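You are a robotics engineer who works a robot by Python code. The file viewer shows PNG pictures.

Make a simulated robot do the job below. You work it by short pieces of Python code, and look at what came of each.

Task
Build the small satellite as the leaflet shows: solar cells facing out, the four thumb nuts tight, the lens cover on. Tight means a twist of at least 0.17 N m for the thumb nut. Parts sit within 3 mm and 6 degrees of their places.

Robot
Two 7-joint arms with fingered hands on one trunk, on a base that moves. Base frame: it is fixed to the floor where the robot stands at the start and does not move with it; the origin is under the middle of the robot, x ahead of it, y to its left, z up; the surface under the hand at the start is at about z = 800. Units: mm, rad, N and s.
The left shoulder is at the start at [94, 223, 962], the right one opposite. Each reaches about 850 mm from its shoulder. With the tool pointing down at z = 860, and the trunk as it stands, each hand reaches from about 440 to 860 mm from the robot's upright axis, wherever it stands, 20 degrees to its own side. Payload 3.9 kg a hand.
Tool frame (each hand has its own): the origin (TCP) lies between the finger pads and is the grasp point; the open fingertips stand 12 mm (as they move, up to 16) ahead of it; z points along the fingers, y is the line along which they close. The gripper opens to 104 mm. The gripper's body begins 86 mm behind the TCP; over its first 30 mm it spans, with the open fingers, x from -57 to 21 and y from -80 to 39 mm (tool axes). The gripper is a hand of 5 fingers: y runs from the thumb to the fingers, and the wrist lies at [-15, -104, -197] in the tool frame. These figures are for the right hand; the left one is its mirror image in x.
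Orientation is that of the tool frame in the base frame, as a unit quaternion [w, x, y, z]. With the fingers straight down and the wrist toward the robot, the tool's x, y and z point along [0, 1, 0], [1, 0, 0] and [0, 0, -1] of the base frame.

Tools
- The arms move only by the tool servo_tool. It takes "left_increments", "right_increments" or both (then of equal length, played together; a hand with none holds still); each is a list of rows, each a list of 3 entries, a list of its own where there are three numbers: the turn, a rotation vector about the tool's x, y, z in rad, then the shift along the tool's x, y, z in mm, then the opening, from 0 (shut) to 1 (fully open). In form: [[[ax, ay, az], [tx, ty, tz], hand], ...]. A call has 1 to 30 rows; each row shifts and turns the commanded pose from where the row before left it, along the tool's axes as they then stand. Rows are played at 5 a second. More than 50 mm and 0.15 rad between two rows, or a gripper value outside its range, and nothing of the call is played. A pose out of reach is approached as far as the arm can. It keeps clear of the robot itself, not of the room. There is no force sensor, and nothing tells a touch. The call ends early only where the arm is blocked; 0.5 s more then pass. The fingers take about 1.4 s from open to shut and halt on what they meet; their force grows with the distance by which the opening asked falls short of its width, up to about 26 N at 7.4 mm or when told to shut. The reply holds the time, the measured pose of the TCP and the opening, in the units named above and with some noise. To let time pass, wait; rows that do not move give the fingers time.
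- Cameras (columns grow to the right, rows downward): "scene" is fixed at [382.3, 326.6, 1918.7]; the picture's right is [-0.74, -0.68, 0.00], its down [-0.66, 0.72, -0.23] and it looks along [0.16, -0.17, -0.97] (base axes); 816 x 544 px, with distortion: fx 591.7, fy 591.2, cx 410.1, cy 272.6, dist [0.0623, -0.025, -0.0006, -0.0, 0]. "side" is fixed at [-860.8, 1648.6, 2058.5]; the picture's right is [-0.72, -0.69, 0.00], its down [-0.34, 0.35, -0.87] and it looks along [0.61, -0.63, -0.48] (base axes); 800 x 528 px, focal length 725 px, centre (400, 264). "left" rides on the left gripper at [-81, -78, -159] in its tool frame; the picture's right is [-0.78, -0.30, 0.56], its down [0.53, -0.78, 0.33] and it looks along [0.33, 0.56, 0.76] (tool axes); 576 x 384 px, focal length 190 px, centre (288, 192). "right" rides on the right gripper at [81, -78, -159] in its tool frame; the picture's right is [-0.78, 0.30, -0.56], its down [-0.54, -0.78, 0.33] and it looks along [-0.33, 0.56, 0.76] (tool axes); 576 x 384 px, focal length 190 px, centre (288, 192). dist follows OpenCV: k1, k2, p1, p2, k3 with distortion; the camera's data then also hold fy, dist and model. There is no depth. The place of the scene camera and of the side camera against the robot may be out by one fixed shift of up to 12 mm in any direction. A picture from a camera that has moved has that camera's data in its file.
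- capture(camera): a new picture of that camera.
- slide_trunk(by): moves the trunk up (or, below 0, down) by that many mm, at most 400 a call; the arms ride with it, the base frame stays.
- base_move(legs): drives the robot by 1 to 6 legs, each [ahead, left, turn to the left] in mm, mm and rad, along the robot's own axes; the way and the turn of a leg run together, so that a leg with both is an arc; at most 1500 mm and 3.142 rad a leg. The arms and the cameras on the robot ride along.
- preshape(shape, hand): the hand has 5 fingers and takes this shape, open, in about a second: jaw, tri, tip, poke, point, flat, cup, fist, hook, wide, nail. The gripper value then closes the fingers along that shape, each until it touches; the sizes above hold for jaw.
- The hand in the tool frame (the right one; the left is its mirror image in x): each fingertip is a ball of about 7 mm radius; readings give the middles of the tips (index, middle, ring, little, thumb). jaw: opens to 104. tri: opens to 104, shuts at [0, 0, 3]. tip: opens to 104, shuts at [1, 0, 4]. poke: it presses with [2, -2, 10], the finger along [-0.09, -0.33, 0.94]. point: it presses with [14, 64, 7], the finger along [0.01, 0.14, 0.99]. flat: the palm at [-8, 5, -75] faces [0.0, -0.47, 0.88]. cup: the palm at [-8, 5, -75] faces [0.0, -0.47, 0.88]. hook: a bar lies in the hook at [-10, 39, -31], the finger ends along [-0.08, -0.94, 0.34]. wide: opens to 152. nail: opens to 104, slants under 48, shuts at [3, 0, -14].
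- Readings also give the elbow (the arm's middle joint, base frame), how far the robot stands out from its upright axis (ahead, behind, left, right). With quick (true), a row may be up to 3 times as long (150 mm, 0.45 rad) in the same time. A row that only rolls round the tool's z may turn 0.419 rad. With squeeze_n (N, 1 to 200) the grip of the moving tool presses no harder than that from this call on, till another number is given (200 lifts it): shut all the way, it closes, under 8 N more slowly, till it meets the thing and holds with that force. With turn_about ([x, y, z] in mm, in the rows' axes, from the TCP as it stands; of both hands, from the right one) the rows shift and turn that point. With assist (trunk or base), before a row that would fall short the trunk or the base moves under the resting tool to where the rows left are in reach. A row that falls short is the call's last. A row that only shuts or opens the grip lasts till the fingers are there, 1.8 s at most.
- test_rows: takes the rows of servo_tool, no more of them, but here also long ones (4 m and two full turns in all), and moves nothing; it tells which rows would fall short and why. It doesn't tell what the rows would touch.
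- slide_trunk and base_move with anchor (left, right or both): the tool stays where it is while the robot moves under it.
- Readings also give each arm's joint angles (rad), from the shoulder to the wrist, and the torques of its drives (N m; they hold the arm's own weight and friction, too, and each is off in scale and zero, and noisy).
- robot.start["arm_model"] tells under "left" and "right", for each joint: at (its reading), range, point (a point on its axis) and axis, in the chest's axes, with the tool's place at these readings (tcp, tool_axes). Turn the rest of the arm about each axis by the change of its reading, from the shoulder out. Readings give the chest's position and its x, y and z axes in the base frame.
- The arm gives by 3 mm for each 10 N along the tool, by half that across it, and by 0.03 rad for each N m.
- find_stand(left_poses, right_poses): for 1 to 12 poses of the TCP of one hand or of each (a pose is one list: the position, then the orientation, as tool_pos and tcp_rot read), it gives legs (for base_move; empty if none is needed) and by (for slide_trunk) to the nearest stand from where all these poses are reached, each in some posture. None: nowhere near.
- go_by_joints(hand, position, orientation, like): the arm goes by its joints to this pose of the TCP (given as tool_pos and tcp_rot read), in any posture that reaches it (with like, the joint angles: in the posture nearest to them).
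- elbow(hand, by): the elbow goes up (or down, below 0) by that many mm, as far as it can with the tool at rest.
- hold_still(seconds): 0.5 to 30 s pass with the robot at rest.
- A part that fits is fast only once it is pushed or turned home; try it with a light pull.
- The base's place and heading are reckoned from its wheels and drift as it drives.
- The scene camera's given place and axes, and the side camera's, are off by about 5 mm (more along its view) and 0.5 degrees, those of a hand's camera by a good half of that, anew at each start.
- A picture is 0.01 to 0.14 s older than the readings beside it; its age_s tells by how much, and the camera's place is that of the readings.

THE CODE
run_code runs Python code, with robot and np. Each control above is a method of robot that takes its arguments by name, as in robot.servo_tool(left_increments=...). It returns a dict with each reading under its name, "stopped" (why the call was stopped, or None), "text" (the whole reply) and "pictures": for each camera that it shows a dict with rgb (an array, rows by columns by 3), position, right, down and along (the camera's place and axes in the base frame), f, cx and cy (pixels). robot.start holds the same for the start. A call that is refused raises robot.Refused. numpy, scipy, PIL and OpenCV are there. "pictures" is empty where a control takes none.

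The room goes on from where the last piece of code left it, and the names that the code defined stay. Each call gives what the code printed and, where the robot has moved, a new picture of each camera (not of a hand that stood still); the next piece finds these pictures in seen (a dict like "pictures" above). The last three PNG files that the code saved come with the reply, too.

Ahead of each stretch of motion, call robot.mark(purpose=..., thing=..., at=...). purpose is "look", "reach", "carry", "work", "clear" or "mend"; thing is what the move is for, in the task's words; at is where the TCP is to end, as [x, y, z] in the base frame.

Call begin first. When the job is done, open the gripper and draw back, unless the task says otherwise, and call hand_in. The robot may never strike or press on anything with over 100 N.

Request:
begin()

```text
The code runs in /workdir/runs/start0.
t: 0.0
left_tool_pos: [366.4, 303.6, 1077.0]
left_tcp_rot: [0.0, 0.707, 0.707, -0.001]
left_grip_width: 103.5
left_shape: jaw
left_fingertips: [[-5.0, 58.2, 3.3], [11.0, 58.8, 3.6], [28.3, 60.0, 0.4], [42.4, 57.4, -18.8], [0.4, -58.7, 2.0]]
left_joint angles: [2.567, 1.192, -1.11, 2.047, 1.838, -2.007, 0.92]
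left_joint torques: [5.79, -7.57, 3.6, -3.93, -0.51, 0.56, -0.02]
left_elbow: [195.9, 520.5, 1059.2]
right_tool_pos: [436.5, -27.3, 1041.9]
right_tcp_rot: [0.0, 0.708, 0.707, -0.001]
right_grip_width: 103.6
right_shape: jaw
right_fingertips: [[6.0, 58.2, 3.1], [-11.3, 59.0, 4.2], [-28.1, 58.3, 0.2], [-42.1, 57.2, -19.7], [-0.4, -59.0, 1.7]]
right_joint angles: [2.33, 0.34, -1.101, 1.883, -1.623, 2.009, -1.653]
right_joint torques: [10.65, 0.49, 7.0, -3.56, -0.79, -0.01, 0.03]
right_elbow: [369.2, -315.9, 1111.9]
trunk travel left (down, up): [-100.0, 291.0]
robot x, y, heading: [-0.3, 0.7, 0.002]
stands out: [512.0, 446.0, 596.0, 384.0]
chest position: [57.8, 1.4, 976.8]
chest axes: [[0.9548, -0.0004, -0.2973], [0.0, 1.0, -0.0014], [0.2973, 0.0013, 0.9548]]
at 0 s; pictures: scene, right, left, side
```

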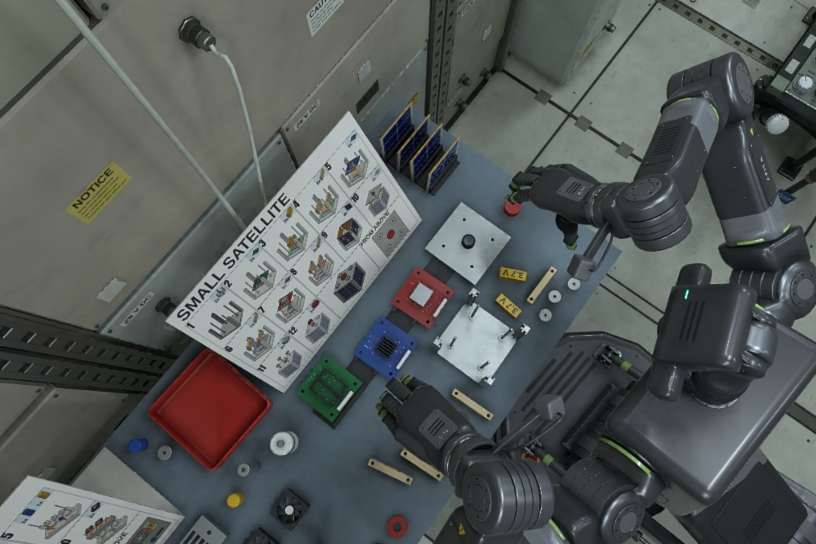

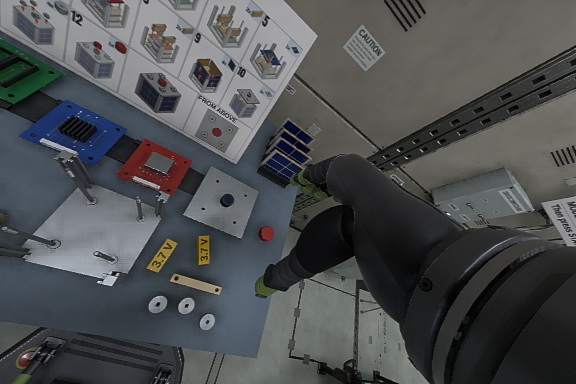

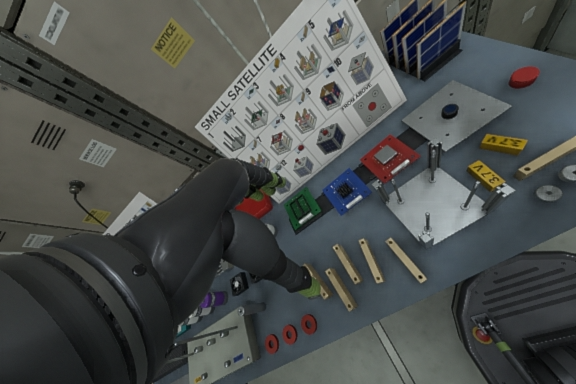

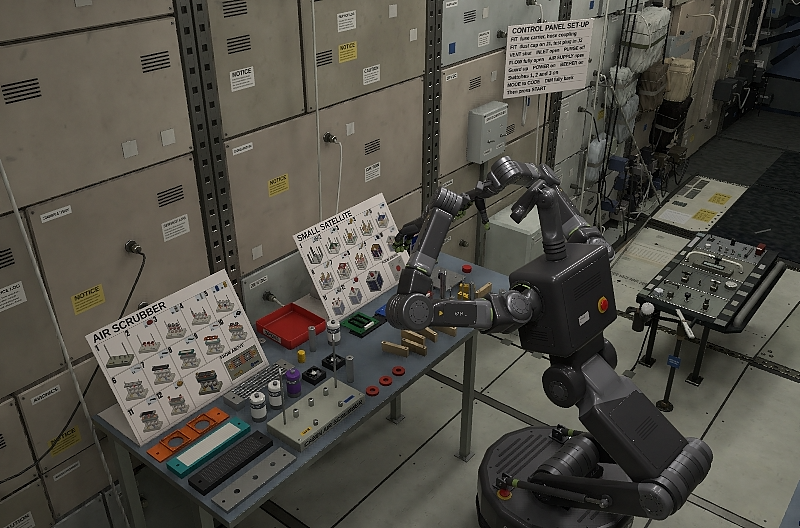

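```python
import numpy as np, cv2, os
from PIL import Image
print(robot.start.keys())
print(os.getcwd())
P=robot.start['pictures']
for k,v in P.items():
    print(k,{a:(b if a!='rgb' else b.shape) for a,b in v.items()})
print(robot.start['arm_model'])
def crop(im,box,s,name):
    x0,y0,x1,y1=box
    c=im[y0:y1,x0:x1]
    c=cv2.resize(c,None,fx=s,fy=s,interpolation=cv2.INTER_CUBIC)
    Image.fromarray(c).save(name)
crop(P['scene']['rgb'],(160,100,430,400),4,'a.png')
crop(P['scene']['rgb'],(290,100,630,500),3,'b.png')
```

```text
dict_keys(['stopped', 'text', 't', 'left_tool_pos', 'left_tcp_rot', 'left_grip_width', 'left_shape', 'left_fingertips', 'left_joint angles', 'left_joint torques', 'left_elbow', 'right_tool_pos', 'right_tcp_rot', 'right_grip_width', 'right_shape', 'right_fingertips', 'right_joint angles', 'right_joint torques', 'right_elbow', 'trunk travel left (down, up)', 'robot x, y, heading', 'stands out', 'chest position', 'chest axes', 'pictures', 'arm_model'])
/workdir/runs/start0
scene {'position': array([ 382.3,  326.6, 1918.7]), 'right': array([-0.7367, -0.6762,  0.    ]), 'down': array([-0.6572,  0.7161, -0.235 ]), 'along': array([ 0.1589, -0.1731, -0.972 ]), 'f': 591.7, 'cx': 410.1, 'cy': 272.6, 'fy': 591.2, 'dist': array([ 0.0623, -0.025 , -0.0006, -0.    ,  0.    ]), 'model': 'radial', 'age_s': 0.107, 'rgb': (544, 816, 3)}
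right {'position': array([ 357.7,   54.4, 1201.2]), 'right': array([ 0.295 , -0.7759,  0.5576]), 'down': array([-0.7784, -0.5336, -0.3307]), 'along': array([ 0.5542, -0.3365, -0.7614]), 'f': 190.4, 'cx': 288.0, 'cy': 192.0, 'age_s': 0.096, 'rgb': (384, 576, 3)}
left {'position': array([ 287.7,  222.4, 1234.1]), 'right': array([-0.298 , -0.7766, -0.5549]), 'down': array([-0.7777,  0.5346, -0.3306]), 'along': array([ 0.5534,  0.3331, -0.7634]), 'f': 190.4, 'cx': 288.0, 'cy': 192.0, 'age_s': 0.101, 'rgb': (384, 576, 3)}
side {'position': array([-860.8, 1648.6, 2058.5]), 'right': array([-0.7193, -0.6947,  0.    ]), 'down': array([-0.3366,  0.3485, -0.8748]), 'along': array([ 0.6077, -0.6292, -0.4845]), 'f': 725.3, 'cx': 400.0, 'cy': 264.0, 'age_s': 0.105, 'rgb': (528, 800, 3)}
{'left': {'at': [2.56755, 1.19136, -1.11073, 2.04727, 1.83783, -2.0073, 0.91996], 'range': [[-1.15192, 2.96706], [-0.40143, 2.56563], [-2.56563, 2.56563], [0.03491, 2.51327], [-2.86234, 2.86234], [-2.00713, 2.00713], [-3.00197, 3.00197]], 'point': [[39.1, 152.2, -3.4], [39.0, 221.7, -3.3], [58.7, 313.0, 27.4], [106.1, 519.2, 117.9], [108.2, 462.8, 199.0], [103.5, 314.4, 341.2], [148.1, 314.5, 309.2]], 'axis': [[0.0004, -1.0, -0.0013], [-0.8408, -0.0011, 0.5414], [-0.2002, -0.9285, -0.3127], [0.9767, -0.1639, -0.1386], [0.023, 0.7218, -0.6917], [-0.4635, -0.6053, -0.6471], [-0.8125, -0.0012, 0.583]], 'slides': [False, False, False, False, False, False, False], 'tcp': [261.9, 299.7, 184.1], 'tool_axes': [[-0.0006, 1.0, 0.0013], [0.9546, 0.0002, 0.298], [0.298, 0.0014, -0.9546]]}, 'right': {'at': [2.32932, 0.34086, -1.10165, 1.88286, -1.62351, 2.00835, -1.65213], 'range': [[-1.15192, 2.96706], [-0.40143, 2.56563], [-2.56563, 2.56563], [0.03491, 2.51327], [-2.86234, 2.86234], [-2.00713, 2.00713], [-3.00197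, 3.00197]], 'point': [[39.2, -154.9, -3.8], [39.2, -224.4, -3.9], [106.3, -257.3, 59.9], [261.0, -317.3, 219.5], [244.3, -231.2, 265.0], [182.4, -45.7, 328.6], [227.1, -45.6, 296.5]], 'axis': [[0.0004, -1.0, -0.0013], [0.6894, 0.0012, -0.7244], [0.6829, -0.3349, 0.6492], [-0.7242, -0.4272, 0.5414], [-0.301, 0.9021, 0.3091], [-0.5814, 0.0834, -0.8094], [0.8122, 0.0012, -0.5833]], 'slides': [False, False, False, False, False, False, False], 'tcp': [340.8, -30.4, 171.4], 'tool_axes': [[0.0003, 1.0, 0.0024], [0.9547, -0.001, 0.2976], [0.2976, 0.0022, -0.9547]]}}
at 0 s; pictures: a.png, b.png
```

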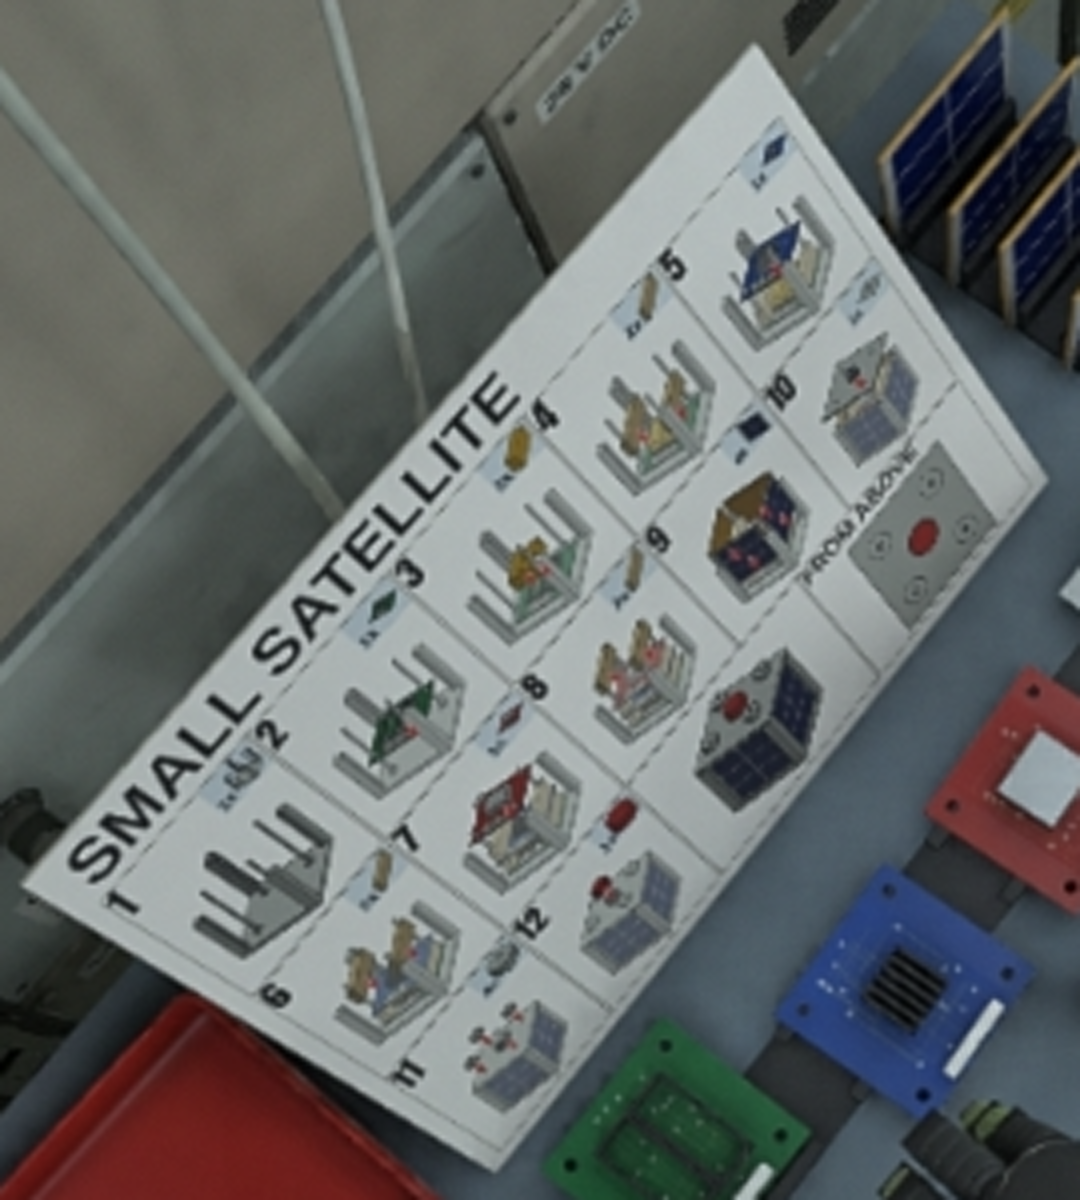

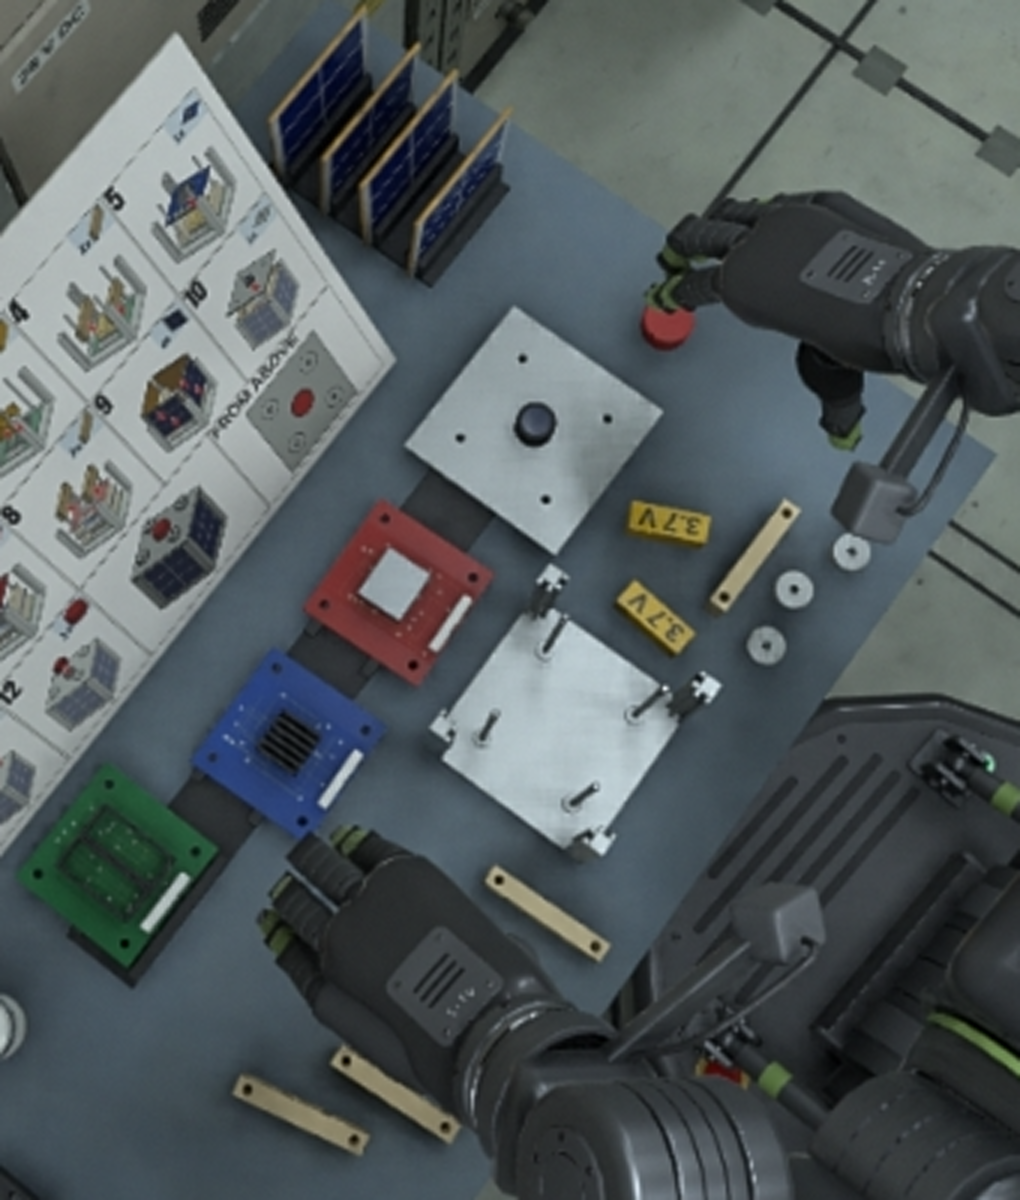

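```python
from scipy.spatial.transform import Rotation as Rot
def grab(cam,n=6):
    acc=None
    for i in range(n):
        r=robot.capture(camera=cam)
        p=r['pictures'][cam]
        acc=p['rgb'].astype(float) if acc is None else acc+p['rgb']
    p=dict(p); p['rgb']=np.clip(acc/n,0,255).astype(np.uint8); p['f32']=(acc/n).astype(np.float32)
    return p
r=robot.capture(camera='scene'); print(r['text'])
S0=grab('scene',8); R0=grab('right',8); L0=grab('left',8); D0=grab('side',8)
def rect(im,pts,W,H,name):
    M=cv2.getPerspectiveTransform(np.float32(pts),np.float32([[0,0],[W,0],[W,H],[0,H]]))
    o=cv2.warpPerspective(im,M,(W,H),flags=cv2.INTER_LANCZOS4)
    Image.fromarray(o).save(name); return o
pts=[(160+22/4,100+885/4),(160+755/4,100+42/4),(160+1048/4,100+482/4),(160+497/4,100+1172/4)]
lf=rect(S0['rgb'],pts,1600,1100,'a.png')
```

```text
taken
at 0 s; pictures: a.png
```

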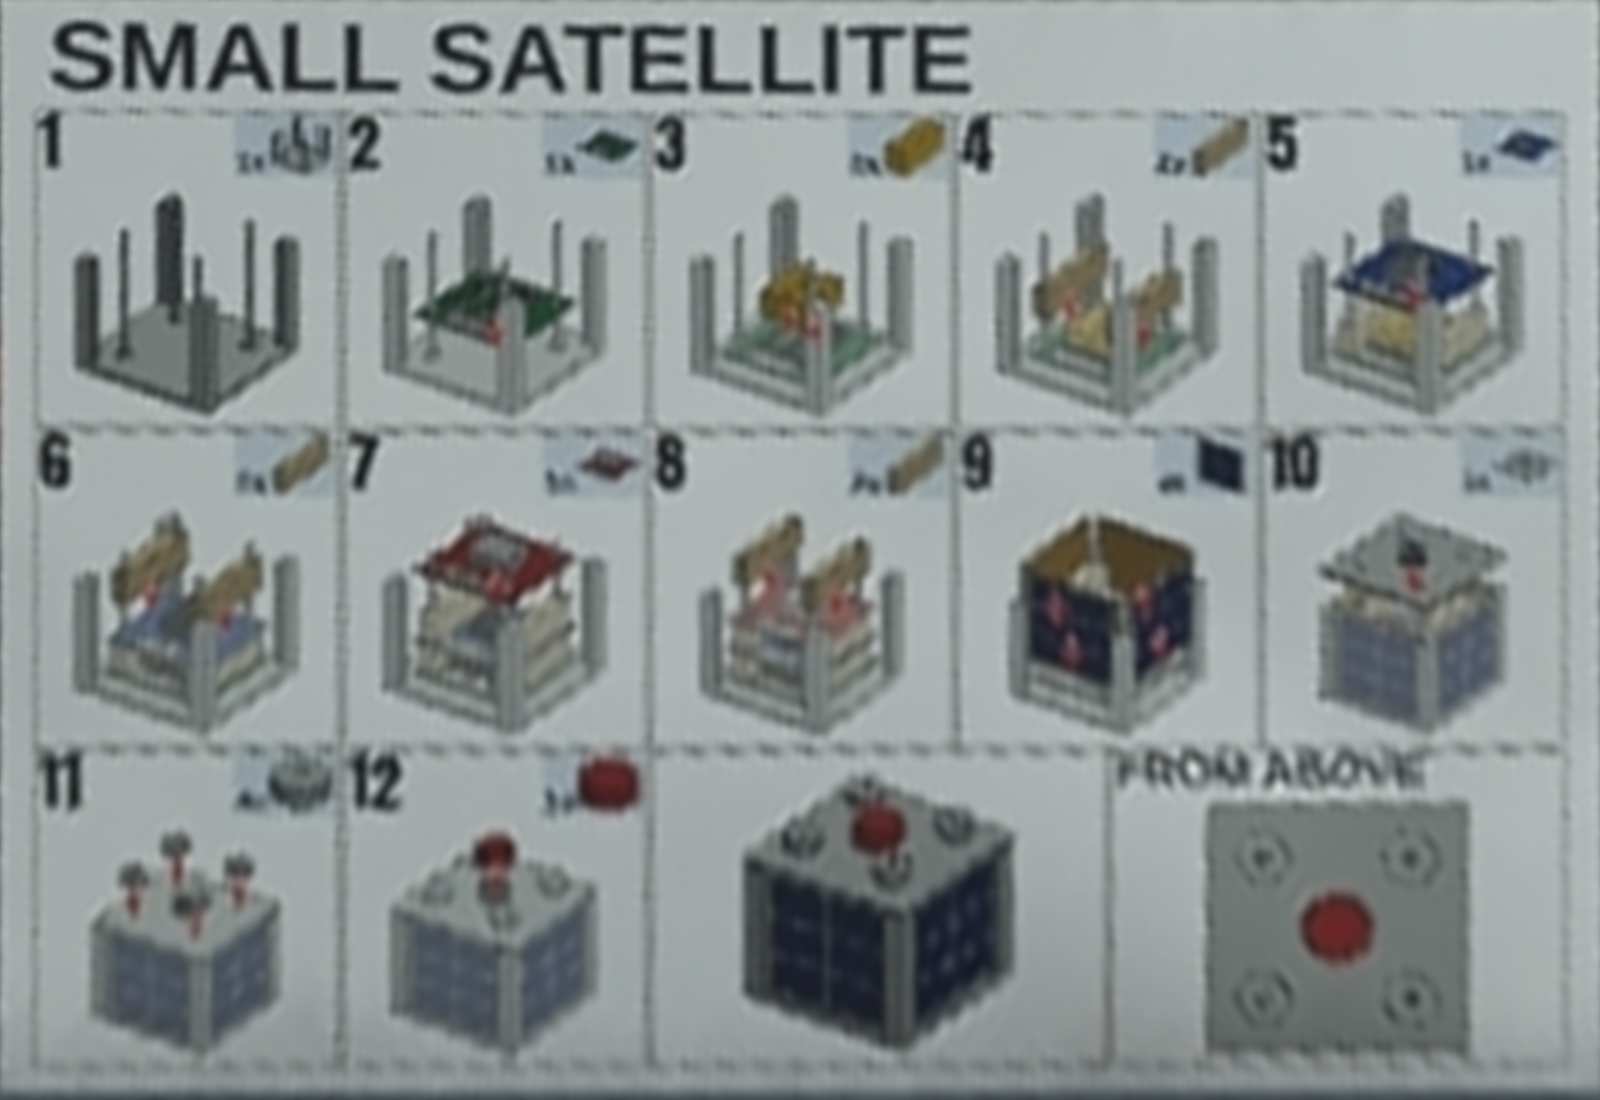

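```python
crop(R0['rgb'],(0,0,330,360),4,'a.png')
crop(L0['rgb'],(190,0,576,360),3.5,'b.png')
crop(D0['rgb'],(250,180,530,420),5,'c.png')
```

```text
at 0 s; pictures: a.png, b.png, c.png
```

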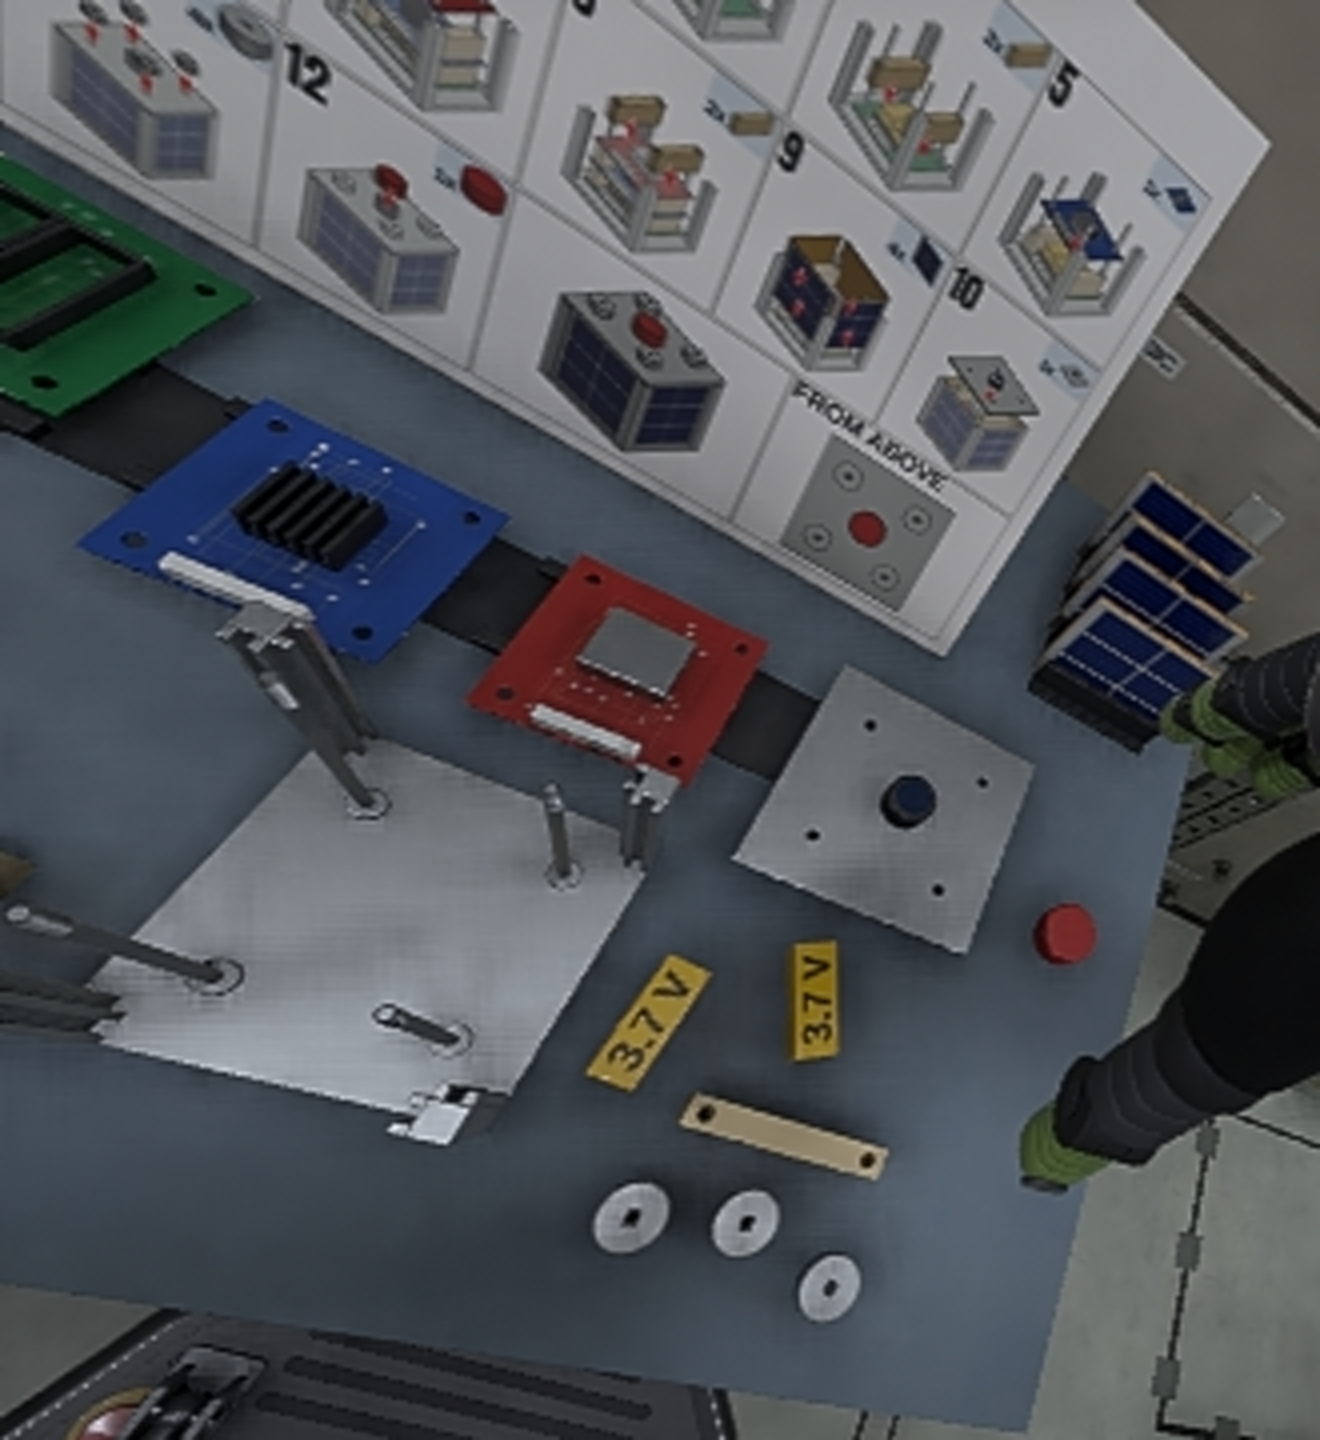

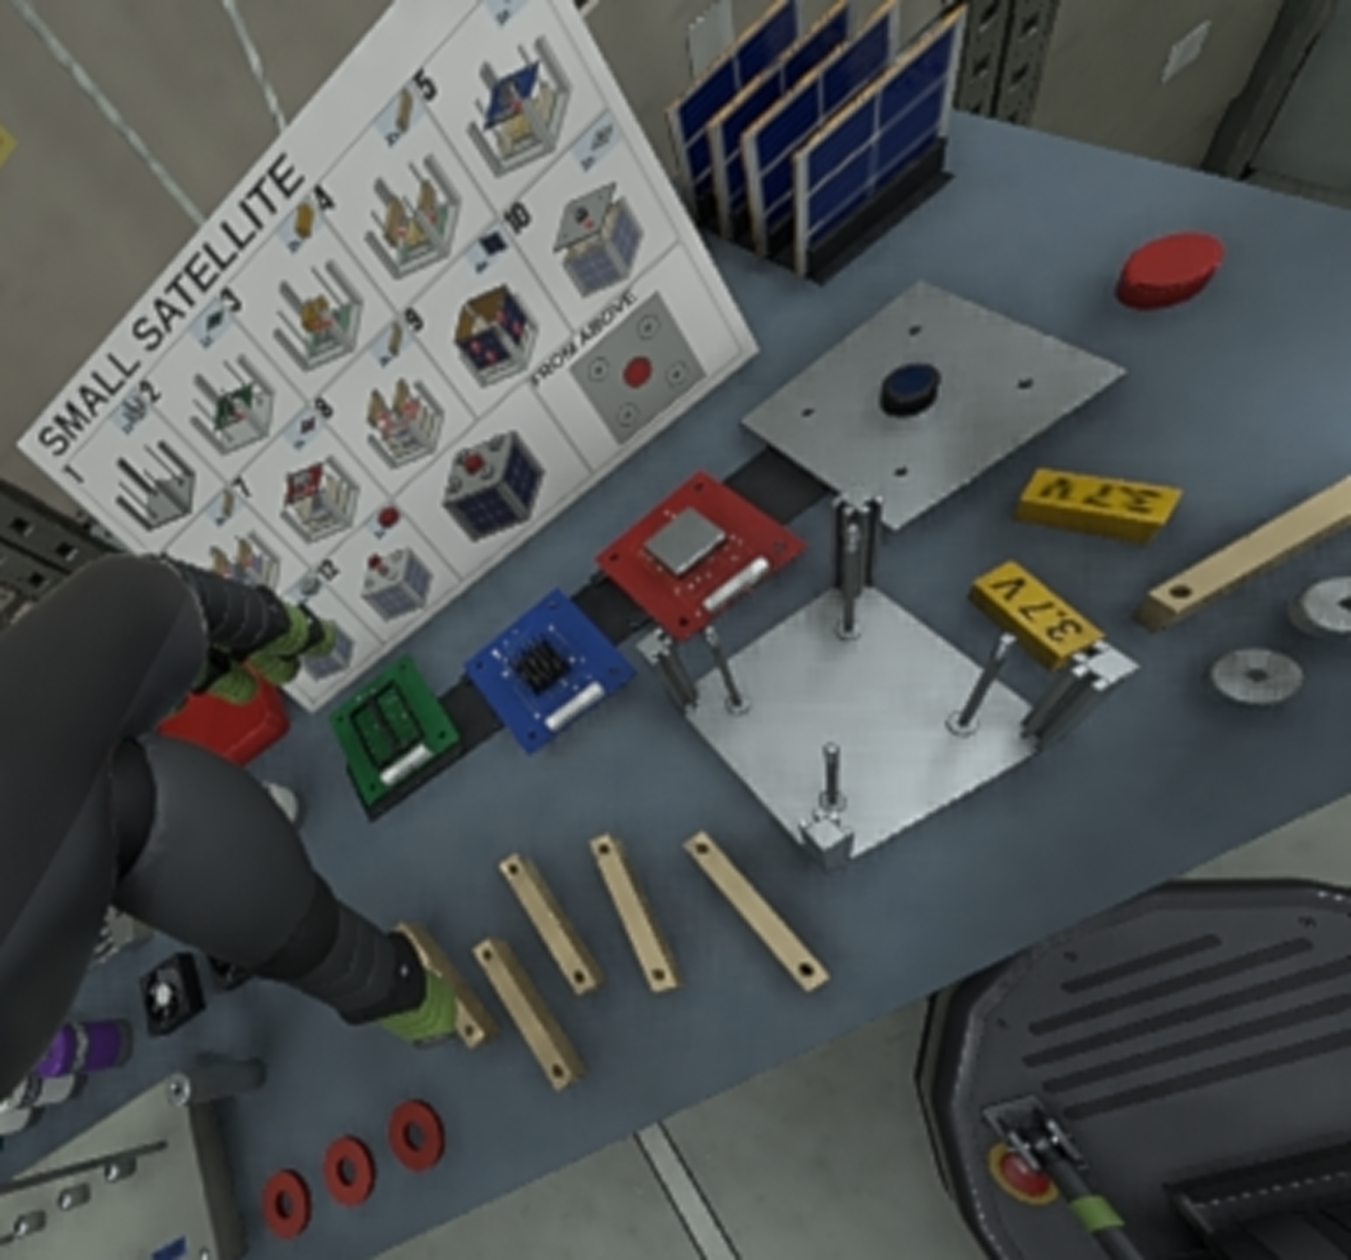

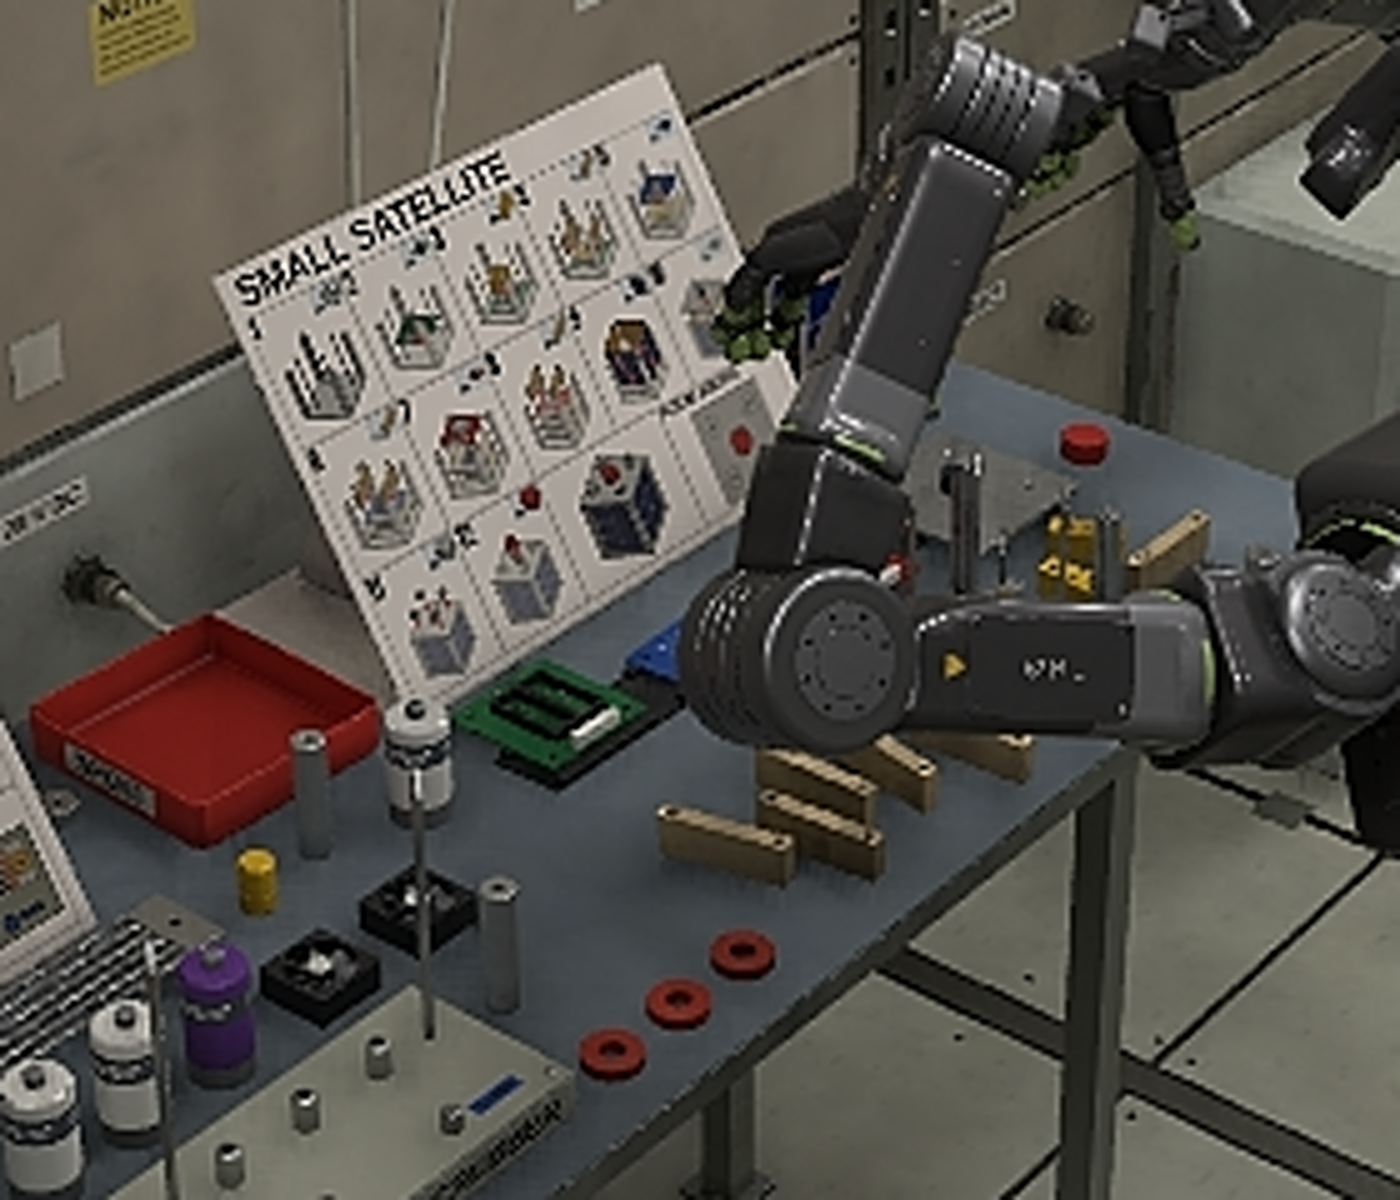

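```python
crop(S0['rgb'],(90,330,450,544),4,'a.png')
crop(S0['rgb'],(480,150,640,340),7,'b.png')
crop(D0['rgb'],(80,260,400,528),4.5,'c.png')
```

```text
at 0 s; pictures: a.png, b.png, c.png
```

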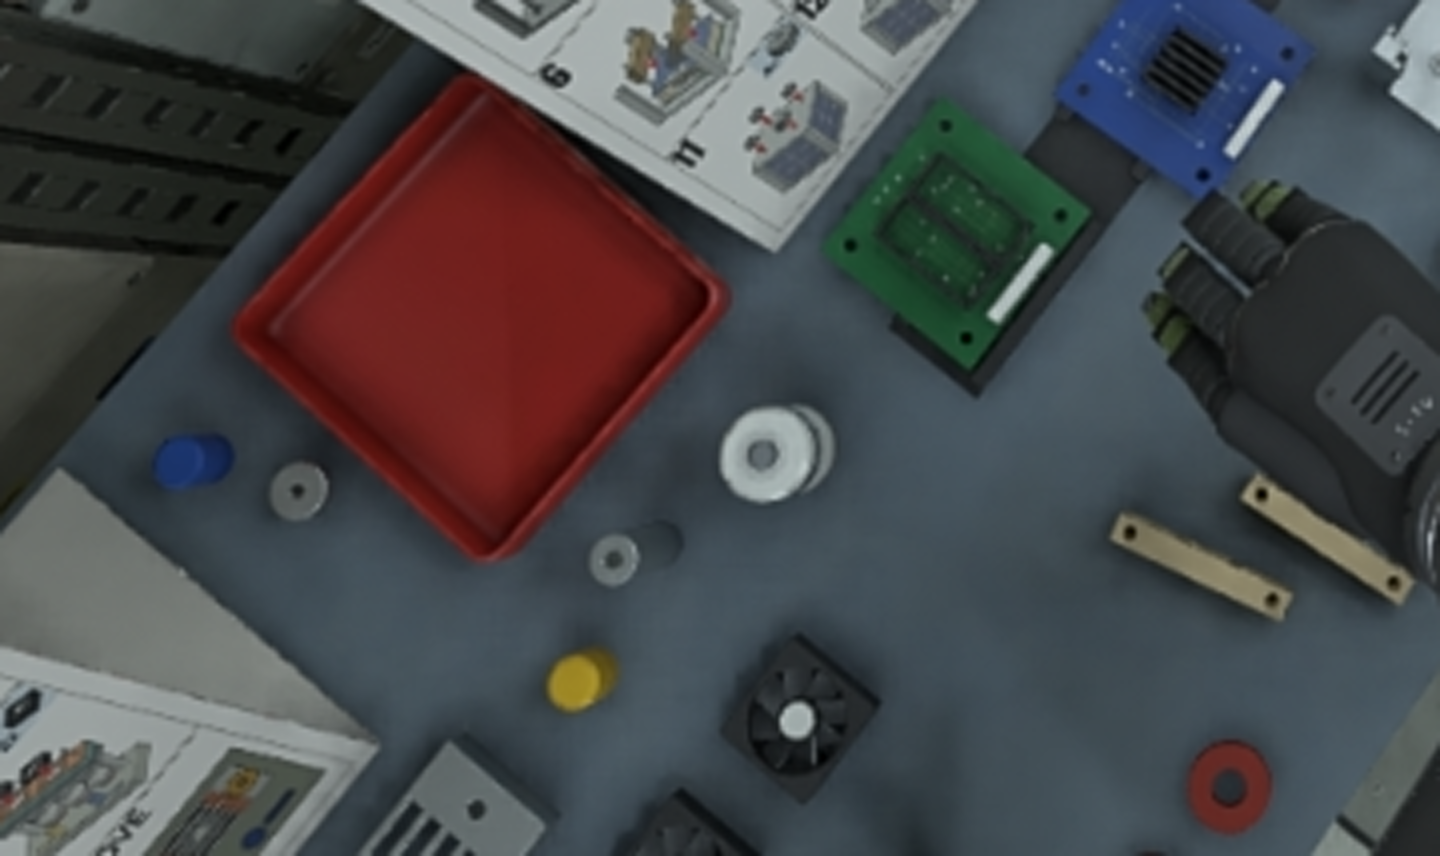

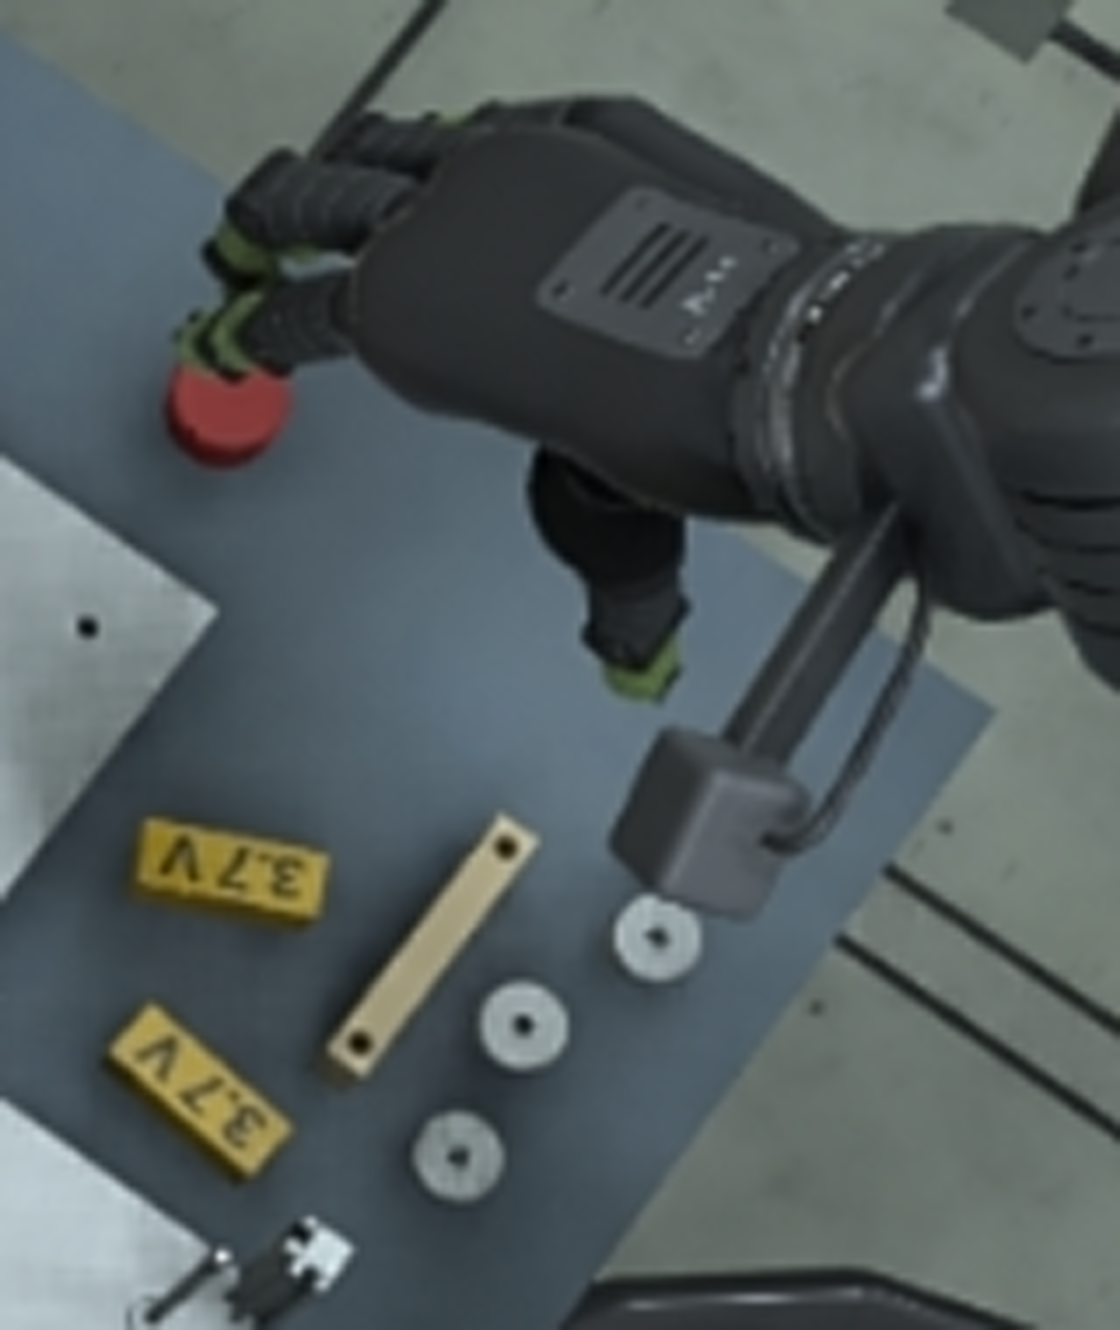

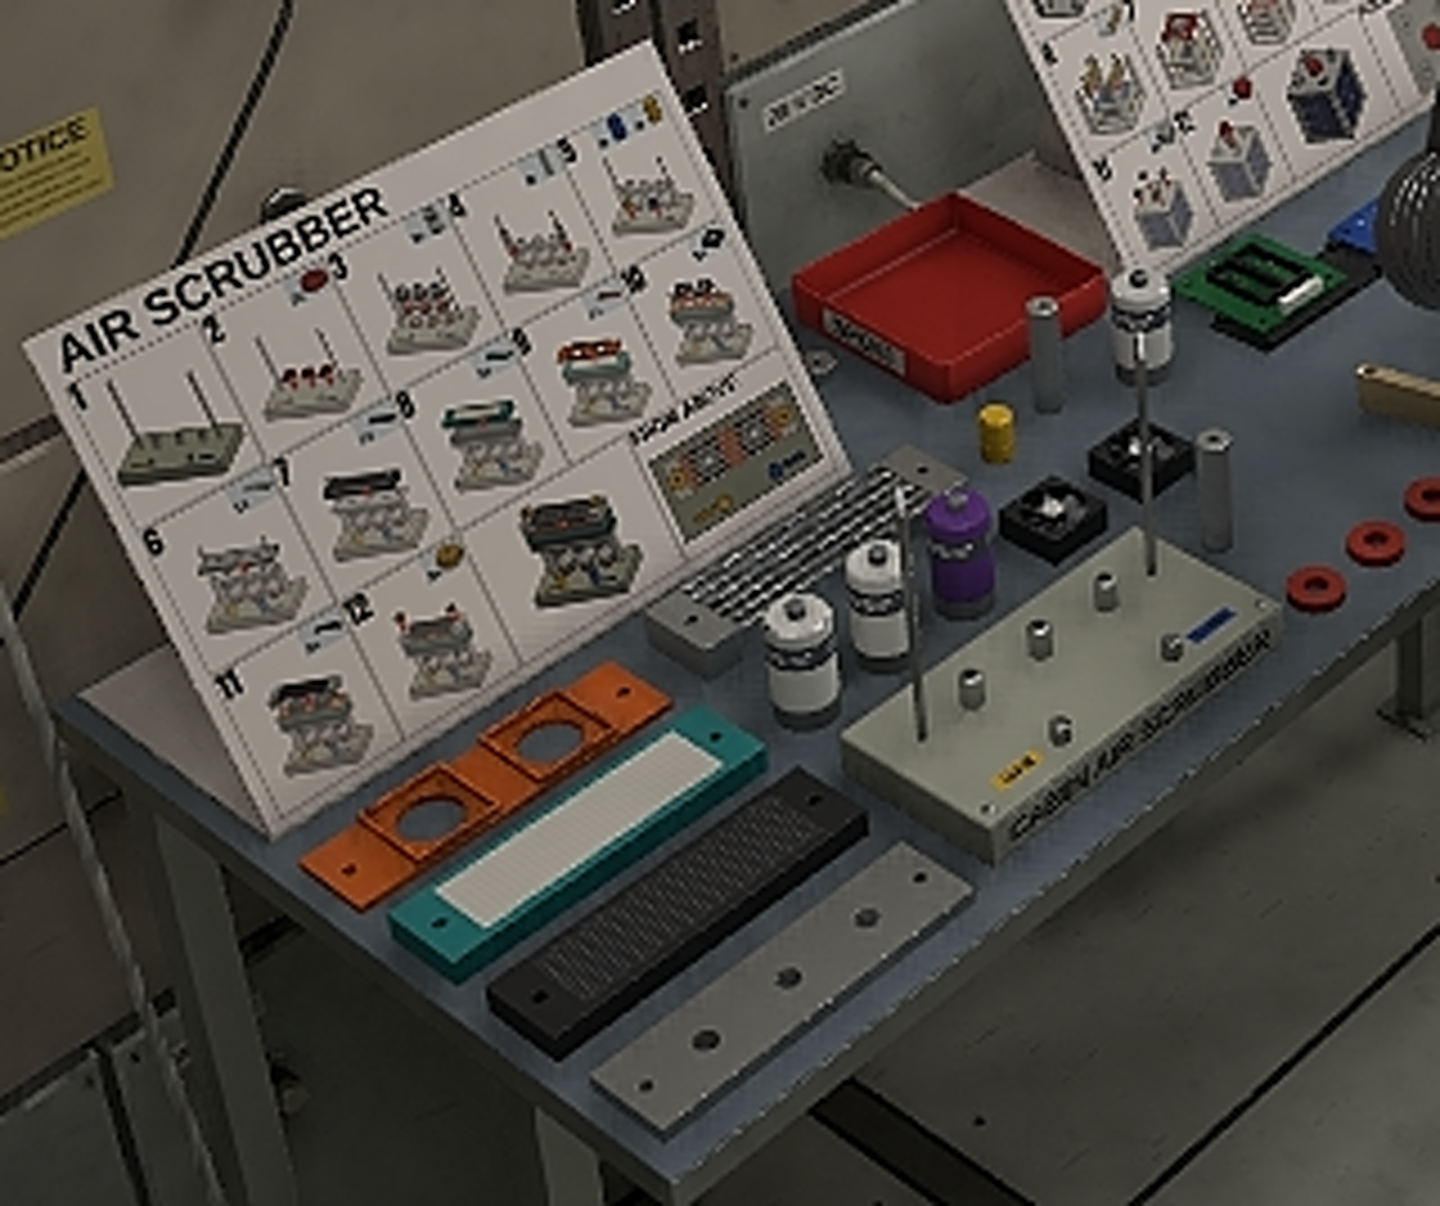

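```python
def camR(p): 
    M=np.array([p['right'],p['down'],p['along']]).T
    U,_,Vt=np.linalg.svd(M); return U@Vt
def camK(p): return np.array([[p['f'],0,p['cx']],[0,p.get('fy',p['f']),p['cy']],[0,0,1.]])
def proj(p,X):
    X=np.atleast_2d(np.array(X,float)); Y=(X-p['position'])@camR(p)
    x=Y[:,0]/Y[:,2]; y=Y[:,1]/Y[:,2]
    if 'dist' in p:
        k1,k2,p1,p2,k3=p['dist']; r2=x*x+y*y; g=1+k1*r2+k2*r2*r2+k3*r2**3
        x,y=x*g+2*p1*x*y+p2*(r2+2*x*x), y*g+p1*(r2+2*y*y)+2*p2*x*y
    return np.c_[x*p['f']+p['cx'],y*p.get('fy',p['f'])+p['cy']]
def ray(p,uv):
    uv=np.array(uv,float).reshape(1,1,2)
    if 'dist' in p: n=cv2.undistortPoints(uv,camK(p),np.array(p['dist'],float))[0,0]
    else: n=np.array([(uv[0,0,0]-p['cx'])/p['f'],(uv[0,0,1]-p['cy'])/p['f']])
    d=camR(p)@np.r_[n,1]; return d/np.linalg.norm(d)
def onz(p,uv,z):
    d=ray(p,uv); return p['position']+d*(z-p['position'][2])/d[2]
def tri(obs):
    A=np.zeros((3,3)); b=np.zeros(3)
    for p,uv in obs:
        d=ray(p,uv); M=np.eye(3)-np.outer(d,d); A+=M; b+=M@p['position']
    X=np.linalg.solve(A,b)
    return X,[np.round(proj(p,X)[0]-uv,1) for p,uv in obs]
def ortho(p,x0,x1,y0,y1,z,s,name=None,grid=20,gain=1.0):
    # picture up = +x, left = +y
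    H=int((x1-x0)*s); W=int((y1-y0)*s)
    xs=x1-(np.arange(H)+.5)/s; ys=y1-(np.arange(W)+.5)/s
    YY,XX=np.meshgrid(ys,xs)
    uv=proj(p,np.c_[XX.ravel(),YY.ravel(),np.full(XX.size,z)]).reshape(H,W,2).astype(np.float32)-PIXOFF
    o=cv2.remap(p['rgb'],uv[...,0],uv[...,1],cv2.INTER_CUBIC)
    o=np.clip(o*gain,0,255).astype(np.uint8)
    if grid:
        for x in np.arange(np.ceil(x0/grid)*grid,x1,grid):
            r=int((x1-x)*s); cv2.line(o,(0,r),(8,r),(255,255,0),1); cv2.putText(o,str(int(x)),(10,r+4),0,.4,(255,255,0),1)
            for y in np.arange(np.ceil(y0/grid)*grid,y1,grid):
                c=int((y1-y)*s); cv2.circle(o,(c,r),1,(255,255,0),-1)
        for y in np.arange(np.ceil(y0/grid)*grid,y1,grid):
            c=int((y1-y)*s); cv2.putText(o,str(int(y)),(c-12,12),0,.4,(255,255,0),1)
    if name: Image.fromarray(o).save(name)
    return o
PIXOFF=0.0
ortho(S0,280,880,-300,650,800,1.7,'a.png',50)
ortho(R0,280,800,-250,350,800,2.3,'b.png',50)
ortho(L0,280,800,-200,450,800,2.3,'c.png',50)
```

```text
at 0 s; pictures: a.png, b.png, c.png
```

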